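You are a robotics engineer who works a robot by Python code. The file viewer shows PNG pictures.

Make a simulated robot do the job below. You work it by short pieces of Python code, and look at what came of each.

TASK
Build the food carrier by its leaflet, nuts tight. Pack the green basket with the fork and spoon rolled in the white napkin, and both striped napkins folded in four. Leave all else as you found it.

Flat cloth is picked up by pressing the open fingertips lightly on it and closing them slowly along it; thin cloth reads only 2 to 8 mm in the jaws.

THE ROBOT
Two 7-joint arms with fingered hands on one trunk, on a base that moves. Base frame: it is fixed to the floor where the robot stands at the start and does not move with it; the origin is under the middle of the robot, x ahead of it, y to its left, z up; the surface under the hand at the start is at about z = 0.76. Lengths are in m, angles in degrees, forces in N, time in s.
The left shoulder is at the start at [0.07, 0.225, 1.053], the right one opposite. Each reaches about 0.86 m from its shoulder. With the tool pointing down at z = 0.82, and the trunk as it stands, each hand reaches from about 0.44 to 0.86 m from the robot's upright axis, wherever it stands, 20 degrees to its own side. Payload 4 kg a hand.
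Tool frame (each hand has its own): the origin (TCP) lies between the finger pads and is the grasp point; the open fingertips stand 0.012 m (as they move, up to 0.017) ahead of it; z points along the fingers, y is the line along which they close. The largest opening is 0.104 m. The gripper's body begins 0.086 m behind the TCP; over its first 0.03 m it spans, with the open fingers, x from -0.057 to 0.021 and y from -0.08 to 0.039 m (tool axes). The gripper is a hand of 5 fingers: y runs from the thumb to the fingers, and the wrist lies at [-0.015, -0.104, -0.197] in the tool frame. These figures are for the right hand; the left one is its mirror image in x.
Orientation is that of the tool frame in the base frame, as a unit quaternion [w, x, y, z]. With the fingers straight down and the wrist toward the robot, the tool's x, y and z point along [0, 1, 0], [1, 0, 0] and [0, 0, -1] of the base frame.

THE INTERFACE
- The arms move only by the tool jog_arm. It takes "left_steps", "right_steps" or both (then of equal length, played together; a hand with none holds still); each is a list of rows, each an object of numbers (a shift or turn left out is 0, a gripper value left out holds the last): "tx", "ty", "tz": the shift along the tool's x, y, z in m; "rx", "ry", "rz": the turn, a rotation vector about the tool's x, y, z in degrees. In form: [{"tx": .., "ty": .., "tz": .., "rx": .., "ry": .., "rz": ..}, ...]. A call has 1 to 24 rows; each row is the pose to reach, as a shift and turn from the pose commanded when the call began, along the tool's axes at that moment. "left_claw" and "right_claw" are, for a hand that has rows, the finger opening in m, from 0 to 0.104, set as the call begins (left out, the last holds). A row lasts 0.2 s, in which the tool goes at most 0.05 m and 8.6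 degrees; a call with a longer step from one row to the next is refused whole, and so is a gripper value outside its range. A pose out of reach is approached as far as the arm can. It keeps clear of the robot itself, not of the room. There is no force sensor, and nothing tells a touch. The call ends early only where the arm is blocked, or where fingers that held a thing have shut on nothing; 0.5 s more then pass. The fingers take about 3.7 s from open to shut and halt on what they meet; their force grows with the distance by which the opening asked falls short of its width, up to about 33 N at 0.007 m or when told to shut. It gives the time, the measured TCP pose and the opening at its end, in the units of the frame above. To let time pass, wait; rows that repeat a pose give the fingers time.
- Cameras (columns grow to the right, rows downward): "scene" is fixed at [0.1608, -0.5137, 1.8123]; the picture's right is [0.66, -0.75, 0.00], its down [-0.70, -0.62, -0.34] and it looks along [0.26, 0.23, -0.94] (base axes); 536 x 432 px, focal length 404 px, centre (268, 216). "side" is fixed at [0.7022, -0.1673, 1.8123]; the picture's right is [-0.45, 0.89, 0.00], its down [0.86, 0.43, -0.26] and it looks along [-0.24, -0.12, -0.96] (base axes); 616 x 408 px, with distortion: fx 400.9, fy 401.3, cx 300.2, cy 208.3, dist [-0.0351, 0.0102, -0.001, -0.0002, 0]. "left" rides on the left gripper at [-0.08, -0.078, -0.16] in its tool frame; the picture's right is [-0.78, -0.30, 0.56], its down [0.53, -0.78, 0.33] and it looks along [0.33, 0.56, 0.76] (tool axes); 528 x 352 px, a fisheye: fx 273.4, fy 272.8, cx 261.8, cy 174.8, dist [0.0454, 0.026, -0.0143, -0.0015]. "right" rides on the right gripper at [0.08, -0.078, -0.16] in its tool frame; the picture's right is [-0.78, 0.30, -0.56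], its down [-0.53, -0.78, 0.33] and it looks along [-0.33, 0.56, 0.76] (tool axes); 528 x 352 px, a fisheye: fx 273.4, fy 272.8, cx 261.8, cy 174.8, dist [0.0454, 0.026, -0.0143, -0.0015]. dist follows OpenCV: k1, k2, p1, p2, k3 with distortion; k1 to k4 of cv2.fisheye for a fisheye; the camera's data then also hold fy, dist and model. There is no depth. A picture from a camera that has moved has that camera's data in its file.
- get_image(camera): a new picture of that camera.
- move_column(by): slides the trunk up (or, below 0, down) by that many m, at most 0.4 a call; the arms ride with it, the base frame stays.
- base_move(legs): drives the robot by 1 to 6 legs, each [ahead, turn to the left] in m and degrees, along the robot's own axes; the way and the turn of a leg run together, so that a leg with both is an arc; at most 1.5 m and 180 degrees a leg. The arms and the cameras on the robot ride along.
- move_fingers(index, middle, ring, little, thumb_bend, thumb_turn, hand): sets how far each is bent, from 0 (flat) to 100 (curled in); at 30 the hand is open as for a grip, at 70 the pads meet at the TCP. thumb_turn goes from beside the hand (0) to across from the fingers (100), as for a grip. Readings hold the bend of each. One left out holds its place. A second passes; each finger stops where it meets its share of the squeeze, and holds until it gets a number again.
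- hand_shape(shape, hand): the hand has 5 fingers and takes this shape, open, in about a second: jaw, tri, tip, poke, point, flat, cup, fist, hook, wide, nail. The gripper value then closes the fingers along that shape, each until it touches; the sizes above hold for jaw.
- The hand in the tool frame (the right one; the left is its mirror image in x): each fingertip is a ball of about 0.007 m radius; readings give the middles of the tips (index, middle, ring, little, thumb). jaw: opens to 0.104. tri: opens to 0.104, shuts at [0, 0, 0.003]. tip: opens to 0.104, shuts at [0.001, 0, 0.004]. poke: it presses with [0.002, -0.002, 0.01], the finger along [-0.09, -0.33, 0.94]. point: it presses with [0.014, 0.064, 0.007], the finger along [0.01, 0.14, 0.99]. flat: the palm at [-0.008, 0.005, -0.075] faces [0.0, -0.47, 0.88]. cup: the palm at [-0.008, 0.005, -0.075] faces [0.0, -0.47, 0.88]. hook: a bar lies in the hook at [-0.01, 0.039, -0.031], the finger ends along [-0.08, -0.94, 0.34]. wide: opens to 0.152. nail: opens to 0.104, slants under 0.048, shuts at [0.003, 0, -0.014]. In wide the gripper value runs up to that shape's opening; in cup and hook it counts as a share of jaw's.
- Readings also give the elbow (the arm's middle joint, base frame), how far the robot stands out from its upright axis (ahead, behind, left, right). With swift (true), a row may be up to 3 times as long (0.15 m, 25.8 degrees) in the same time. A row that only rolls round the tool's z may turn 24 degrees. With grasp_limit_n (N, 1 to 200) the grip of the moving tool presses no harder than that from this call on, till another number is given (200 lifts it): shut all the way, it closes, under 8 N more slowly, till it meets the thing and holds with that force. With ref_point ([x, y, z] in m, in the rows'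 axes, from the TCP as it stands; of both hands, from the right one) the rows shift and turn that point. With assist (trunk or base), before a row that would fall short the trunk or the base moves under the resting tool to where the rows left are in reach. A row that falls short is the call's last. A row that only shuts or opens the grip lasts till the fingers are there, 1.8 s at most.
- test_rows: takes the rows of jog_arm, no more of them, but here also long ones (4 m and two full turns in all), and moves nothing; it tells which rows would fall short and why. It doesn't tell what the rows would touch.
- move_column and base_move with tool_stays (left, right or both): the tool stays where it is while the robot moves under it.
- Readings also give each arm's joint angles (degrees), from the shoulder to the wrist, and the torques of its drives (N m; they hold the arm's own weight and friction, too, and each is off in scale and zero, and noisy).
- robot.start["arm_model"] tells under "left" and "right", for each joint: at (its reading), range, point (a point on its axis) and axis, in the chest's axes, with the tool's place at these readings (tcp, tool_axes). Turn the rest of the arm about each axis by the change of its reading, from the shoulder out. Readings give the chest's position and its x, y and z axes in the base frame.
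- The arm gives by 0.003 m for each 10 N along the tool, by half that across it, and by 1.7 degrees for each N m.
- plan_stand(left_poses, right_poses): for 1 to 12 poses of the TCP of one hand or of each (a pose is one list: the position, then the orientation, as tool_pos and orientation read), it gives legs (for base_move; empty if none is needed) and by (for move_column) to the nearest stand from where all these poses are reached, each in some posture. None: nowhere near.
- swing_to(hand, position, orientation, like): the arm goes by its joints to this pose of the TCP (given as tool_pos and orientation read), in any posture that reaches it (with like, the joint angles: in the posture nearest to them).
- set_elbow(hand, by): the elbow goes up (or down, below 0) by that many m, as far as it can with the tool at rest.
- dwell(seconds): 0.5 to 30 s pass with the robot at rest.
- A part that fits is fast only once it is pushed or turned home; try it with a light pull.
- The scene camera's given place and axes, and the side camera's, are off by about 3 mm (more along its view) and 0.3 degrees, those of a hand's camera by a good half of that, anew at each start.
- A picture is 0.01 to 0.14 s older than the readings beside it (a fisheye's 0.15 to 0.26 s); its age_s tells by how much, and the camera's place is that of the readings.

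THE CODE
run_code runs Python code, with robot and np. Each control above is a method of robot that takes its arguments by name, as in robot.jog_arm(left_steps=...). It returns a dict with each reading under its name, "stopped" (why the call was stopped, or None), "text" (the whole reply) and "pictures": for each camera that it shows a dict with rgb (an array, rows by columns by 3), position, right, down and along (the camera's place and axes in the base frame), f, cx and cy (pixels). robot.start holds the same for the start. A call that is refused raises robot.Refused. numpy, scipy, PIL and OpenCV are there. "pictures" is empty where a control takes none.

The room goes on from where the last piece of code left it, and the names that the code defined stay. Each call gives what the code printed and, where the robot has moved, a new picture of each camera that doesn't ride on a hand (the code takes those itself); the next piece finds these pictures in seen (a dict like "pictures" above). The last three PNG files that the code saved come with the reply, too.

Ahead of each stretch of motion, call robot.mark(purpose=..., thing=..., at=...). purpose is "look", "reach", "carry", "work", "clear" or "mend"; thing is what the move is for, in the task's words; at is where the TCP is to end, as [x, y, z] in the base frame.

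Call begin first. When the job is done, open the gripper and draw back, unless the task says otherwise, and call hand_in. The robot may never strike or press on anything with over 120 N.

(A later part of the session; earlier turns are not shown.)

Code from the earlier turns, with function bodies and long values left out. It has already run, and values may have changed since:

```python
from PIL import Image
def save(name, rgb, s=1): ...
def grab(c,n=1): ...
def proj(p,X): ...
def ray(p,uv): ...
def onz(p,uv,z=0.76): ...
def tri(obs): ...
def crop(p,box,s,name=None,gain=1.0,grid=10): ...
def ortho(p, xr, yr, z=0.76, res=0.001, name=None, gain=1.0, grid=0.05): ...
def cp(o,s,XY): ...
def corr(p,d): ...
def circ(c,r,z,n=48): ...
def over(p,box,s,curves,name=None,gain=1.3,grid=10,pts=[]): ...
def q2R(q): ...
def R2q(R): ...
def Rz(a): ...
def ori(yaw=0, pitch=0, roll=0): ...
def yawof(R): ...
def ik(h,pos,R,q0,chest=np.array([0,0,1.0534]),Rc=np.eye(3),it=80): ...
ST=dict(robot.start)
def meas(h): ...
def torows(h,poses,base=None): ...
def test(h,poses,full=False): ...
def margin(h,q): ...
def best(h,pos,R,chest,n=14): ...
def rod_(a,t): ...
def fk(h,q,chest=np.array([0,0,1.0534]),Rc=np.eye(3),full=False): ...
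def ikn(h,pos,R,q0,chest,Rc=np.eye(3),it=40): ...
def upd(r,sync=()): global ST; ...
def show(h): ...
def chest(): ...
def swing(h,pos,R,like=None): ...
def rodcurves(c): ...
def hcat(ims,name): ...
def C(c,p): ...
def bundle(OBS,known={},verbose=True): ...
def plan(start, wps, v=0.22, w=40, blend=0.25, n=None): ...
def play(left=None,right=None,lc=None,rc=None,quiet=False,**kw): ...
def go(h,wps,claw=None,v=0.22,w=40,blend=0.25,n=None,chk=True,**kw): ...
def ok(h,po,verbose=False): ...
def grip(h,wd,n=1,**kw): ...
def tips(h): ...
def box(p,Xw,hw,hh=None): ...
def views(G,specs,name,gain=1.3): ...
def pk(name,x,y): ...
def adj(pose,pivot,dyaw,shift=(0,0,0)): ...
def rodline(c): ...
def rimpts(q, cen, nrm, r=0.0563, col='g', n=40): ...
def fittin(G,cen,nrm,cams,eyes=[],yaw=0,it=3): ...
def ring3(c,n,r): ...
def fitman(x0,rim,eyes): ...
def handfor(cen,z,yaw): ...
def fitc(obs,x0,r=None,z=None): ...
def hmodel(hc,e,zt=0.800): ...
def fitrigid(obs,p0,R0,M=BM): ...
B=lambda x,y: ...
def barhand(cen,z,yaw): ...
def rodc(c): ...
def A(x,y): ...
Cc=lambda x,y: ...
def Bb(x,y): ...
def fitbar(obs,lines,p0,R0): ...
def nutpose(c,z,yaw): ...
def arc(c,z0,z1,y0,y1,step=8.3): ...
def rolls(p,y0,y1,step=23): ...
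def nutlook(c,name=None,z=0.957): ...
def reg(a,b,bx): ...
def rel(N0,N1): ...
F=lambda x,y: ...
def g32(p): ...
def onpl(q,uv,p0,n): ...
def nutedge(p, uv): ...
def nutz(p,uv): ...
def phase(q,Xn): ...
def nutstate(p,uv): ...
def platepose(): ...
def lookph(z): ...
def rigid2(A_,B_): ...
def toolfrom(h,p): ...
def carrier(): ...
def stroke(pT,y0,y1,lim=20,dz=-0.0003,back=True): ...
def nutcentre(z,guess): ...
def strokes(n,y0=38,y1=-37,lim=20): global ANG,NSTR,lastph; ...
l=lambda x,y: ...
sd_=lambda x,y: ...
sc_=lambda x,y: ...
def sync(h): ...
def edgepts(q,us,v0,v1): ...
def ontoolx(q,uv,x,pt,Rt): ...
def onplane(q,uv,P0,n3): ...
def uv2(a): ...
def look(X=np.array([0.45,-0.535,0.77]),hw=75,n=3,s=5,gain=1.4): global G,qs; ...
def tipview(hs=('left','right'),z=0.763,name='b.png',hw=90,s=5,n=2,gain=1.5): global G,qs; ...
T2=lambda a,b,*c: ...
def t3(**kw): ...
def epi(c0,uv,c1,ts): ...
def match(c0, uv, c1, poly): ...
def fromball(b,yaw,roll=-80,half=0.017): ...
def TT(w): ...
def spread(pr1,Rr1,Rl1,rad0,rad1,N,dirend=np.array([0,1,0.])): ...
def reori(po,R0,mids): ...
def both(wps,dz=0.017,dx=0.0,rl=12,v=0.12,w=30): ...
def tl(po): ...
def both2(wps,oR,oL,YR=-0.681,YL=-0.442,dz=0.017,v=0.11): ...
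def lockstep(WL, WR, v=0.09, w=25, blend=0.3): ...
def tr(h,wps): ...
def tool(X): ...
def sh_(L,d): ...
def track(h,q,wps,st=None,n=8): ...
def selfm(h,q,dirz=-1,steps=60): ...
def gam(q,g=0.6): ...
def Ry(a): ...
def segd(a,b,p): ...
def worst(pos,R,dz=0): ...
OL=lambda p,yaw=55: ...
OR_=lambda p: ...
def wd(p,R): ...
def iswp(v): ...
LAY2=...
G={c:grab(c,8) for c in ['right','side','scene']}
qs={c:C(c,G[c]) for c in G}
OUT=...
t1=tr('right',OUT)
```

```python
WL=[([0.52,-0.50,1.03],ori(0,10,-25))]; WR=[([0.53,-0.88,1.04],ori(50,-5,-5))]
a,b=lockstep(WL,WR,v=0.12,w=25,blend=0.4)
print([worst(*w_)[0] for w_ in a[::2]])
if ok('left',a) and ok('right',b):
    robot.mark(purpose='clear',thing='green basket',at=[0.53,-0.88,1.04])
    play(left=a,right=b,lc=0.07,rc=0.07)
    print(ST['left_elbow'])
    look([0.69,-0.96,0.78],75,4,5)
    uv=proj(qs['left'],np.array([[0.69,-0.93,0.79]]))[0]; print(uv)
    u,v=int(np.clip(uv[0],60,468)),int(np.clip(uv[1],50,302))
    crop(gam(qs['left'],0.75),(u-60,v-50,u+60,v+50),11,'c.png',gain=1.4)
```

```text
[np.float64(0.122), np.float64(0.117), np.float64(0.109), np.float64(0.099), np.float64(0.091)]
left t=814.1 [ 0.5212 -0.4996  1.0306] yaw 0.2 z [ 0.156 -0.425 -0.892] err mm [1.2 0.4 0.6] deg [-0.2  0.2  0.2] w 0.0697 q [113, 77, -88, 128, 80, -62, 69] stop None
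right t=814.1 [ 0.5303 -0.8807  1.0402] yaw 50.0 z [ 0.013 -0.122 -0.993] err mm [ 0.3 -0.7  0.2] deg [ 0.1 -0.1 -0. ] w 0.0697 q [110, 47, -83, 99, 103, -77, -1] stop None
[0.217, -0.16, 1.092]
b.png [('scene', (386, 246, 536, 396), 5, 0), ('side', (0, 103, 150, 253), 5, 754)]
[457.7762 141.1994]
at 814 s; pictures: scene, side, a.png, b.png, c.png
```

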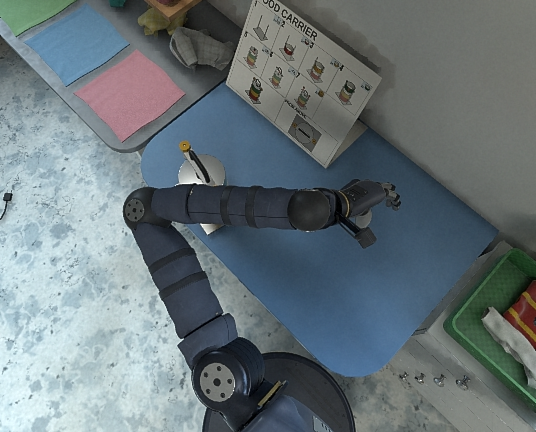

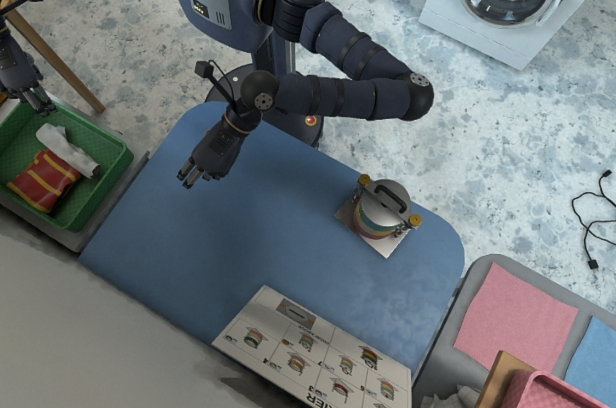

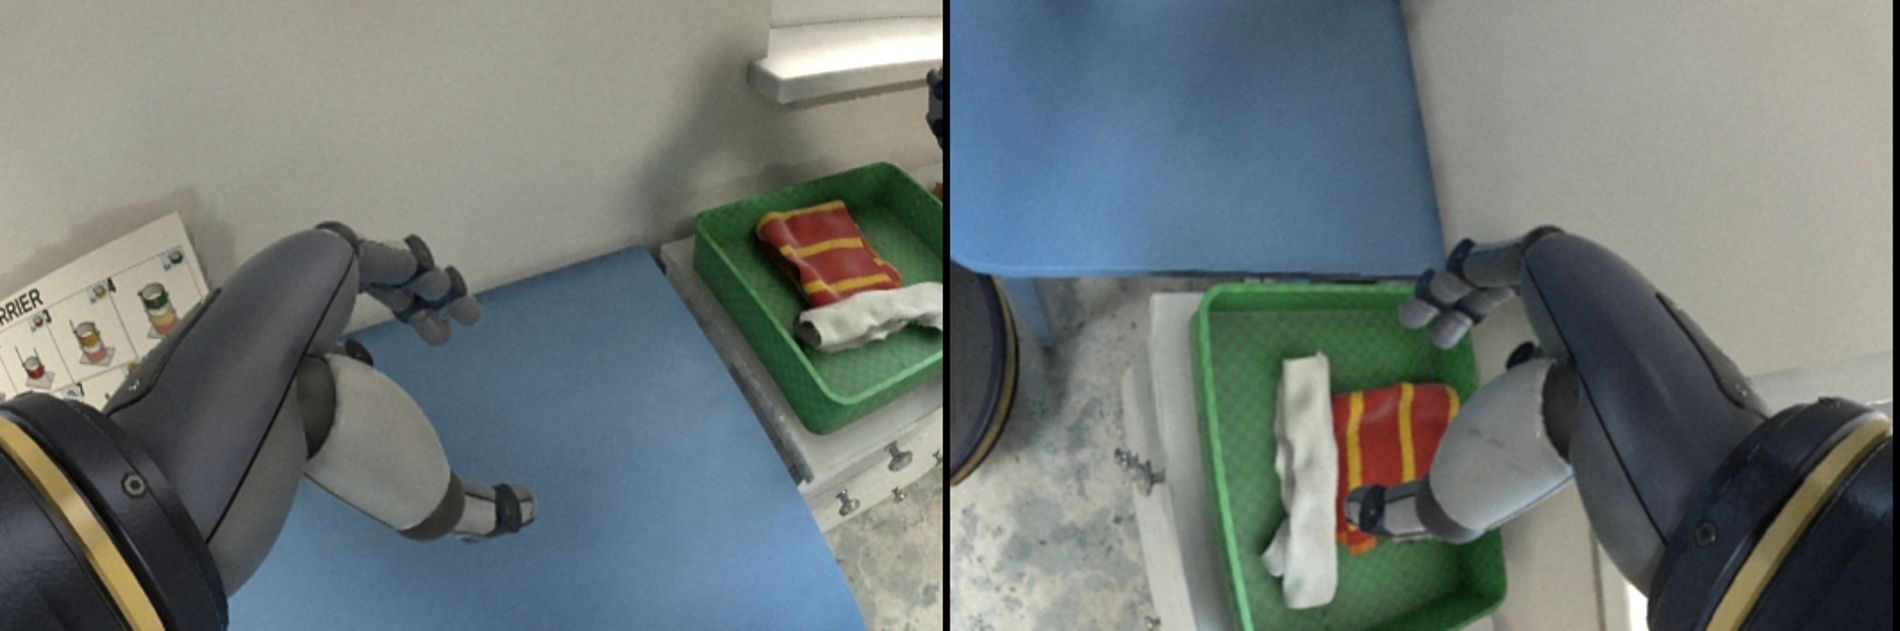

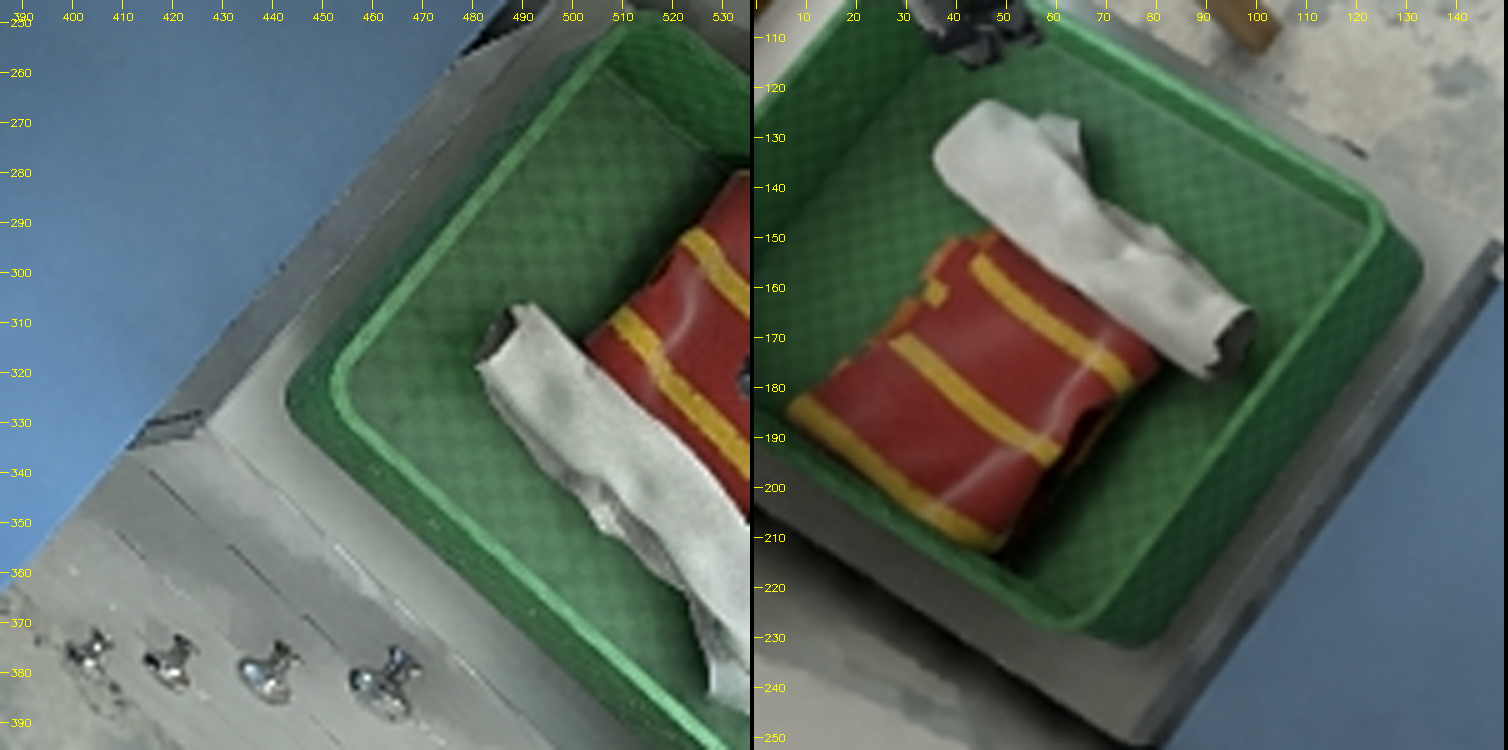

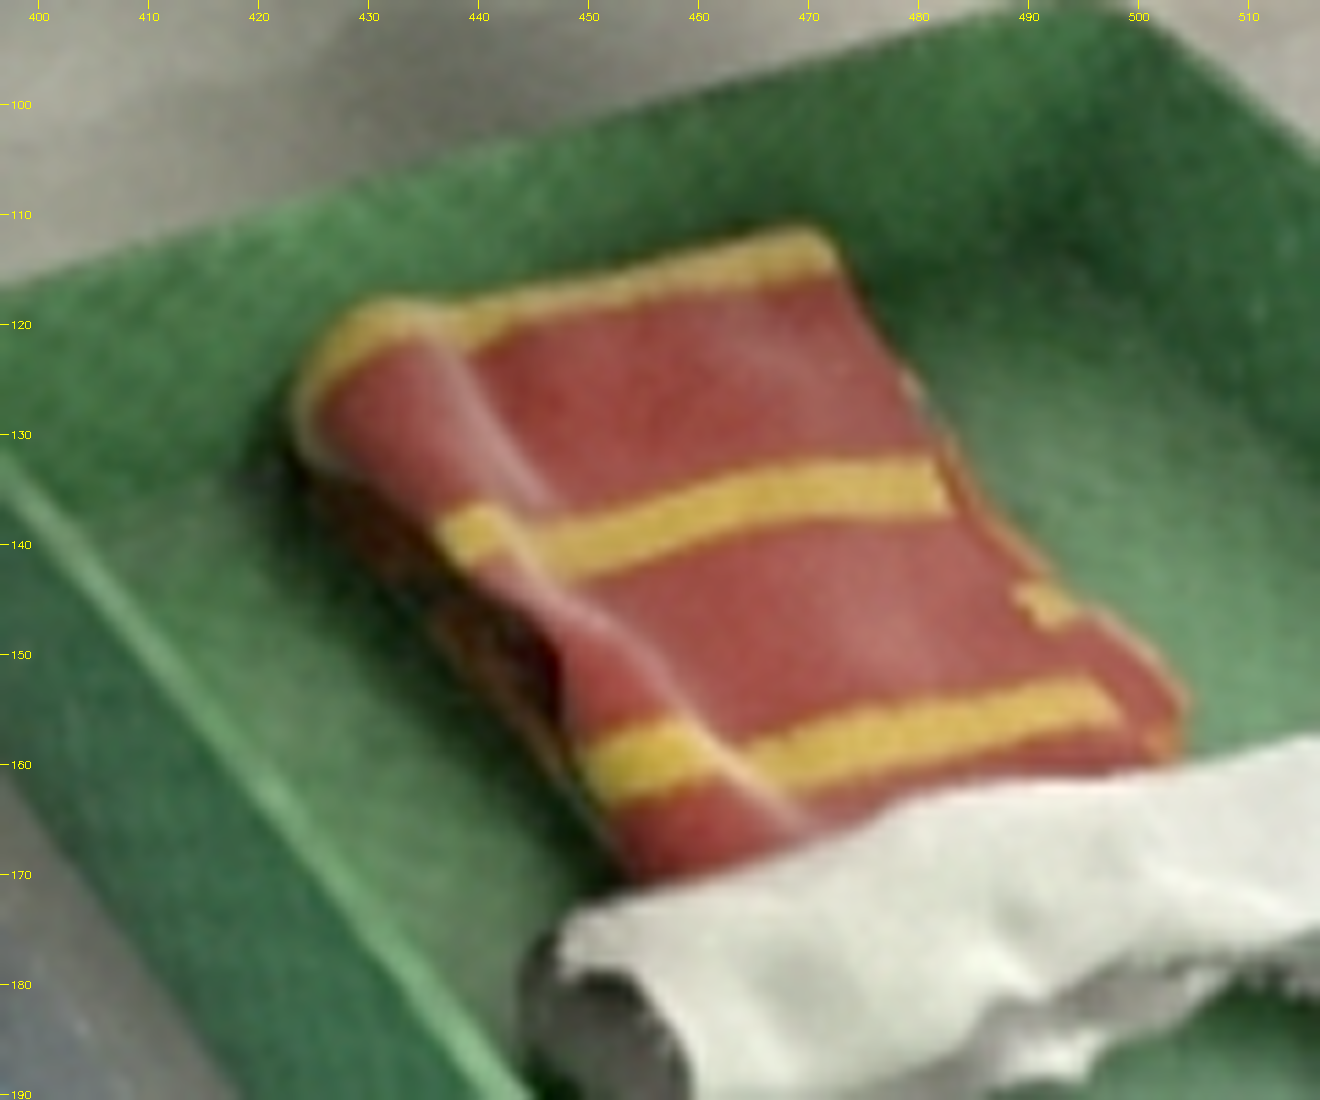

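```python
print('fold top s2',t3(left=(441,137),scene=(524,293),side=(57,192)))
print('fold top s1',t3(left=(458,157),scene=(514,316),side=(70,175)))
print('end s2',t3(left=(482,134.5),side=(28,171.5)))
print('end s1',t3(left=(496,154.5),side=(44,155)))
print('far end',t3(left=(471,113),side=(7.5,184)),'far fold',t3(left=(429,120),side=(44,210)))
P0=robot.start['pictures']
hcat([P0['scene']['rgb'],G['scene']['rgb'].astype(np.uint8)],'a.png'); hcat([P0['side']['rgb'],G['side']['rgb'].astype(np.uint8)],'b.png')
for n_ in ('a.png','b.png'):
    im=Image.open(n_); im.resize((int(im.width*1.6),int(im.height*1.6)),Image.BICUBIC).save(n_)
crop(qs['side'],(325,160,440,270),9,'c.png',gain=1.5)
```

```text
fold top s2 ([0.702, -0.878, 0.811], [1.98, 1.82, 1.15])
fold top s1 ([0.648, -0.891, 0.792], [2.03, 1.61, 0.89])
end s2 ([0.692, -1.018, 0.773], [1.26, 1.17])
end s1 ([0.631, -1.008, 0.768], [0.35, 0.3])
far end ([0.747, -1.03, 0.793], [0.88, 0.87]) far fold ([0.76, -0.892, 0.806], [3.14, 2.87])
at 814 s; pictures: a.png, b.png, c.png
```

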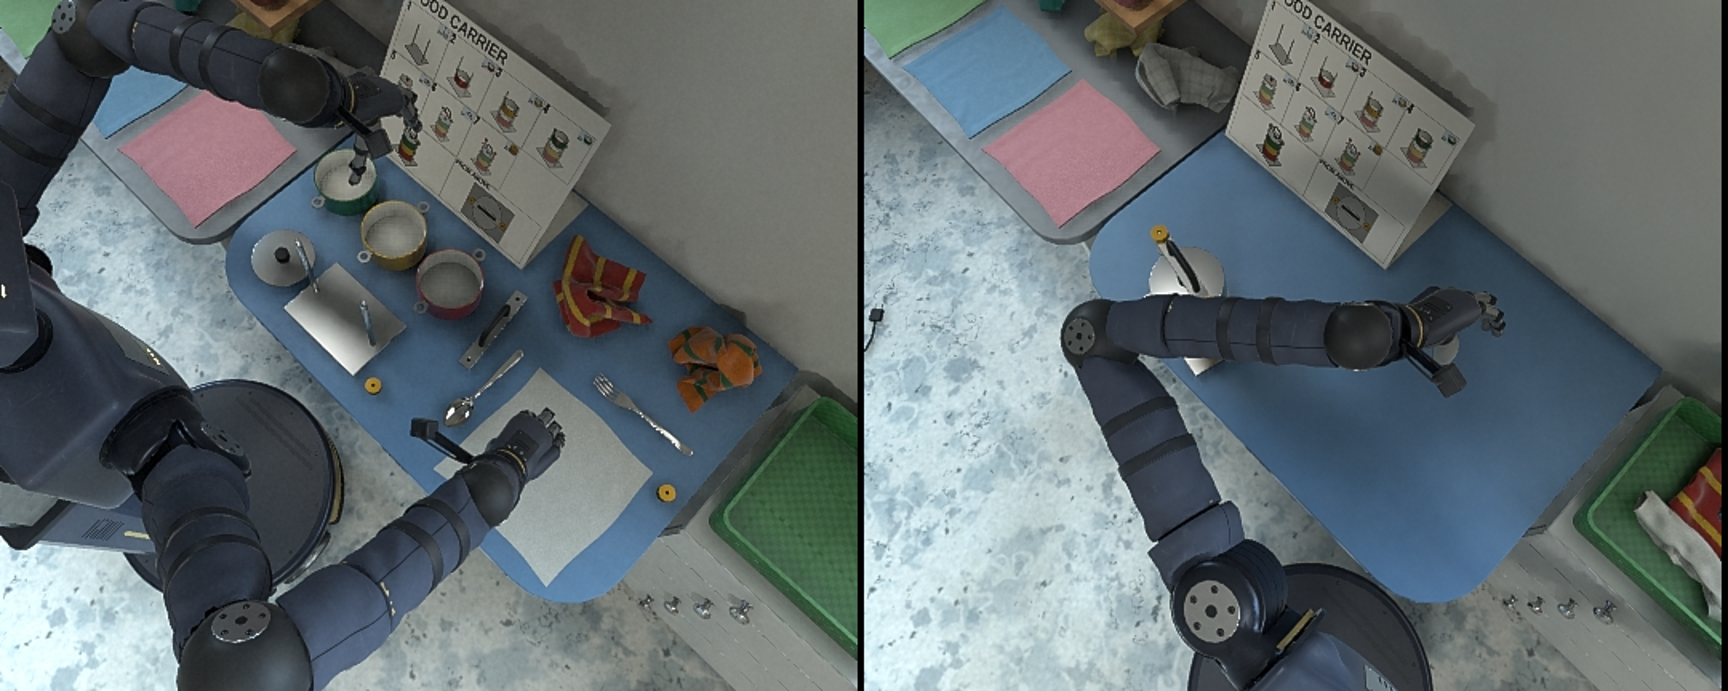

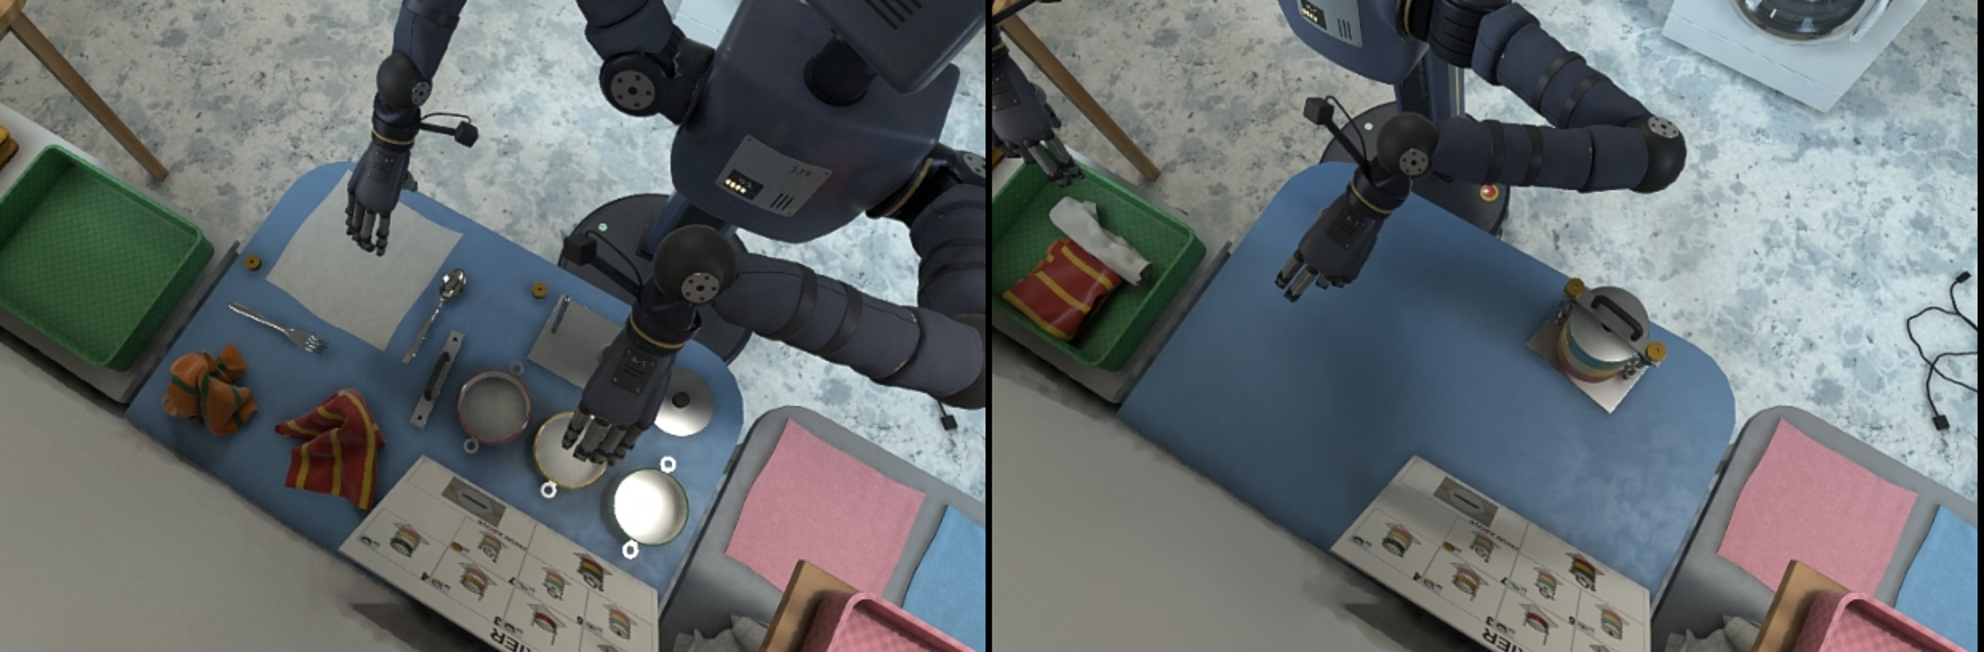

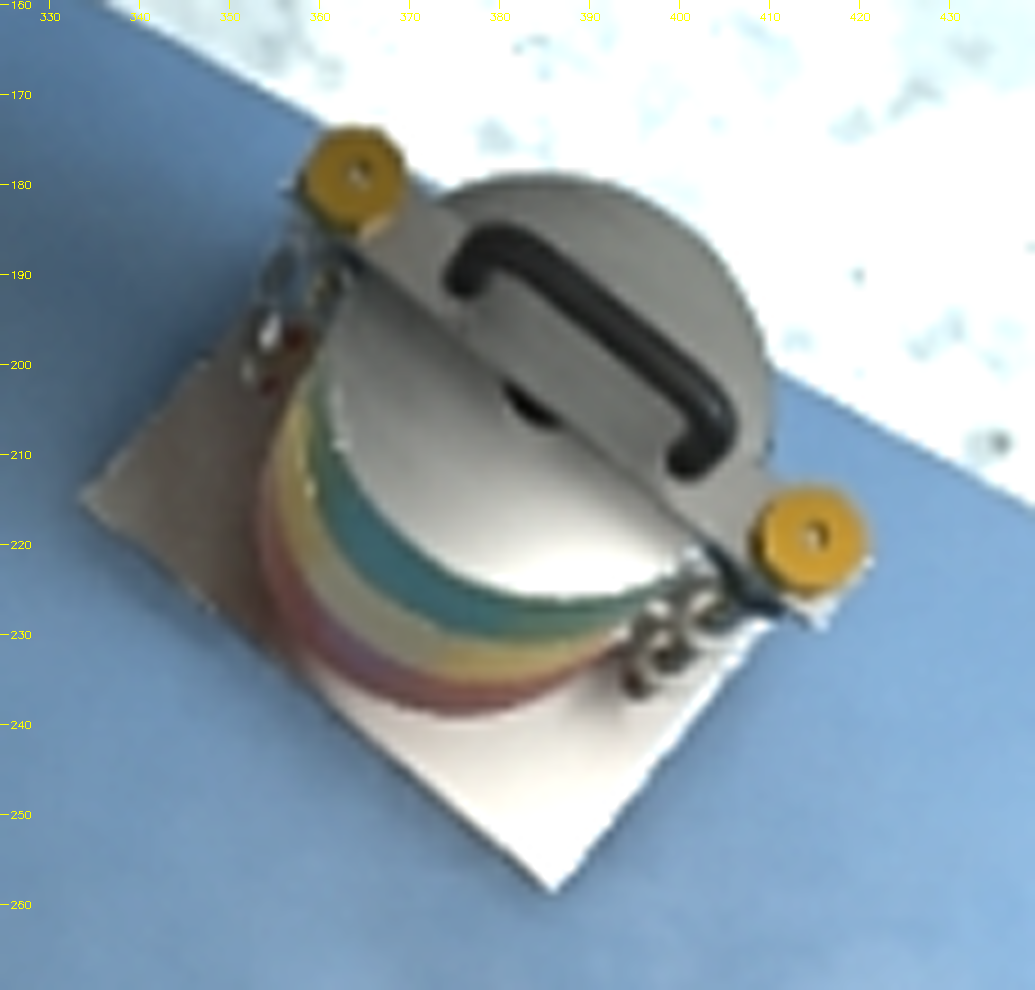

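```python
RP=ori(-4,4,0)
IN=[([0.66,-0.897,0.90],ori(8,4,0)),([0.70,-0.90,0.83],RP,0.1),([0.701,-0.886,0.792],RP,0.04)]
OUT=[([0.70,-0.885,0.83],RP,0.06),([0.66,-0.885,0.92],ori(0,4,0)),([0.56,-0.88,1.02],ori(20,0,0))]
t1=tr('right',IN+OUT); print(t1)
if 'every' in t1:
    robot.mark(purpose='work',thing='red striped napkin',at=[0.701,-0.886,0.792])
    go('right',IN,claw=0.05,v=0.16,w=35)
    G={c:grab(c,2) for c in ['right','left']}; qs={c:C(c,G[c]) for c in G}
    A_=crop(gam(qs['left'],0.75),(398,91,518,191),8,None,gain=1.4)
    crop(gam(qs['right'],0.8),(130,120,380,352),4,'b.png',gain=1.5)
    robot.mark(purpose='clear',thing='red striped napkin',at=[0.56,-0.88,1.02])
    go('right',OUT,v=0.16,w=35)
    G={c:grab(c,4) for c in ['right','left','side','scene']}; qs={c:C(c,G[c]) for c in G}
    hcat([A_,crop(gam(qs['left'],0.75),(398,91,518,191),8,None,gain=1.4)],'a.png')
    hcat([crop(qs['scene'],(470,260,536,370),8,None,gain=1.6),crop(qs['side'],(0,115,110,225),8,None,gain=1.6)],'c.png')
```

```text
every row is in reach
right t=817.8 [ 0.7005 -0.8866  0.7917] yaw -4.1 z [ 0.063 -0.007 -0.998] err mm [-0.5 -0.6 -0.3] deg [-0.1  0.4 -0.1] w 0.0497 q [88, 30, -99, 79, 54, -56, 63] stop None
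right t=820.8 [ 0.5598 -0.8801  1.0208] yaw 20.0 z [-0.003 -0.    -1.   ] err mm [-0.2 -0.1  0.8] deg [-0.   0.2 -0. ] w 0.0497 q [110, 46, -86, 103, 87, -73, 35] stop None
at 821 s; pictures: scene, side, b.png, a.png, c.png
```

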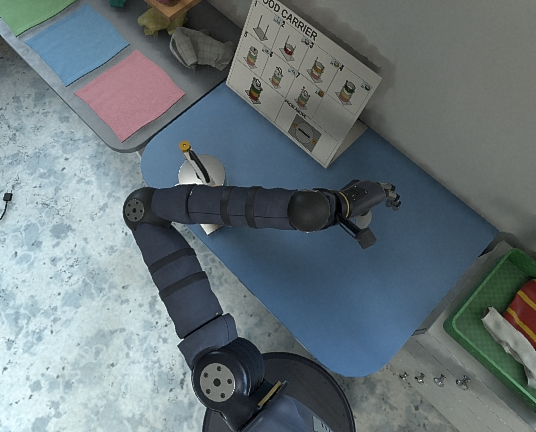

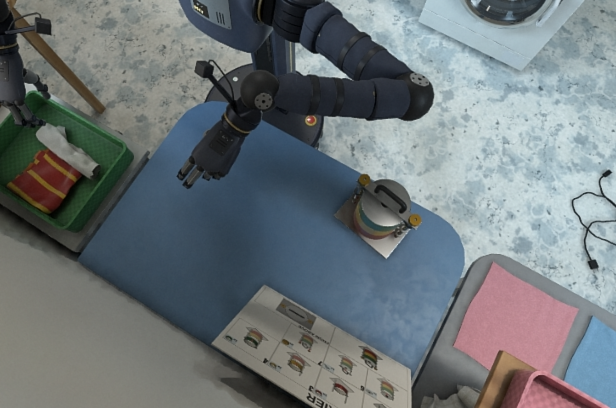

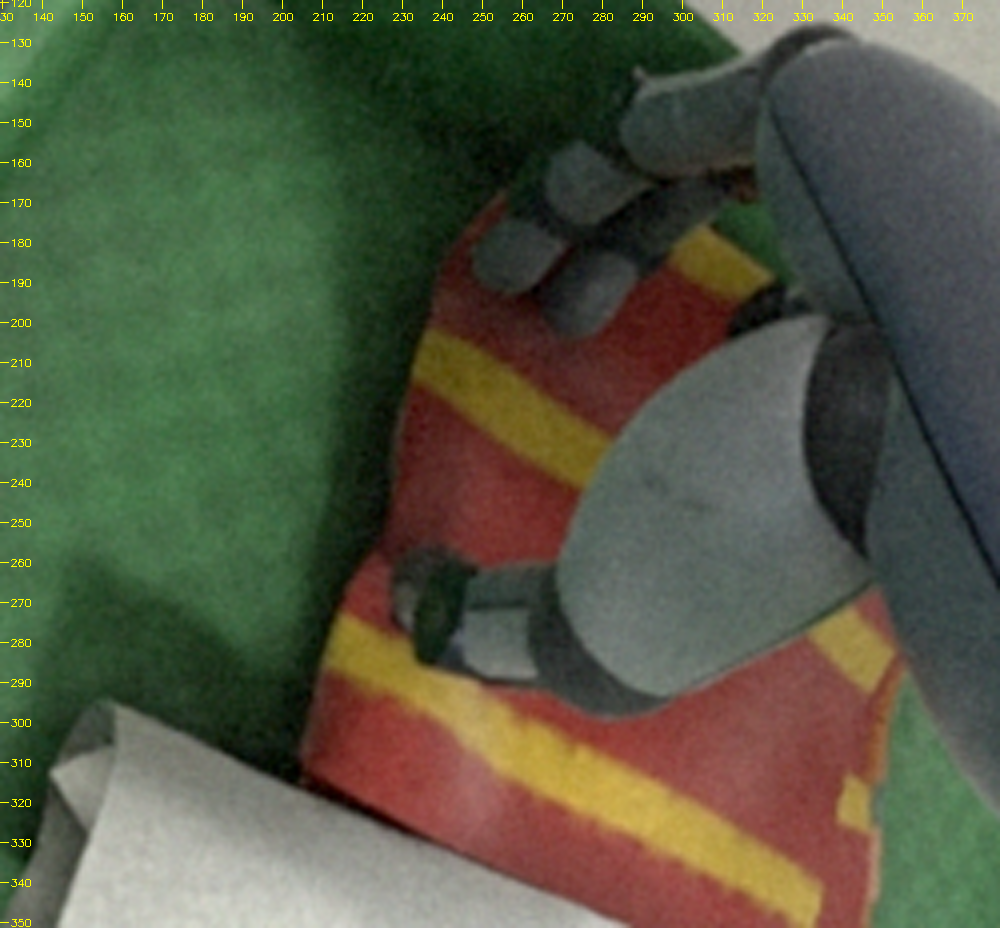

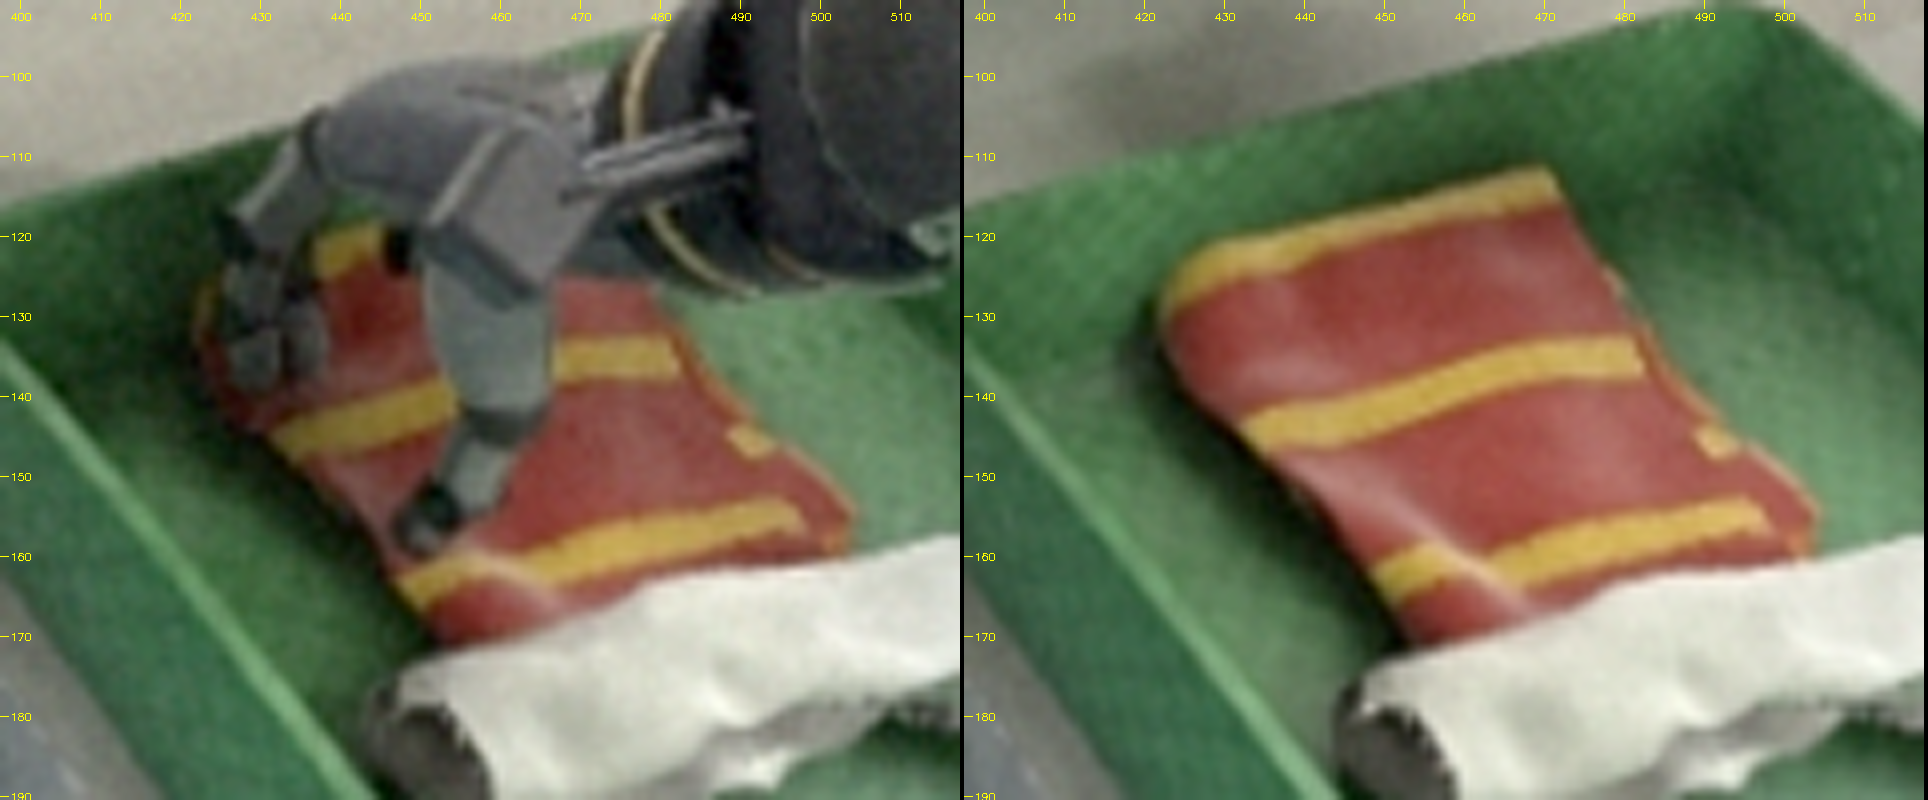

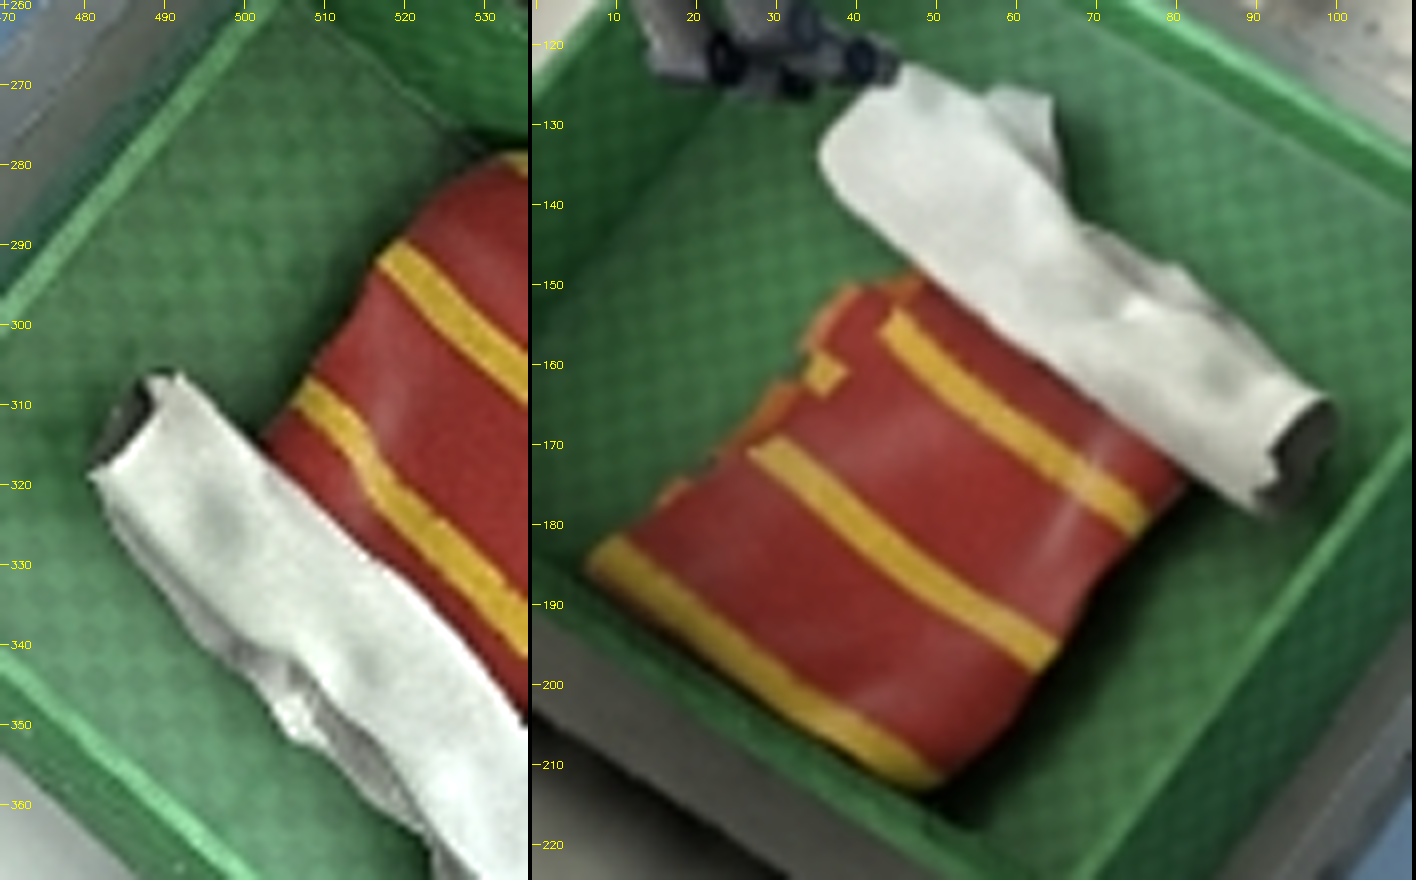

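Request:
hand_in()

```text
Handed in.
```

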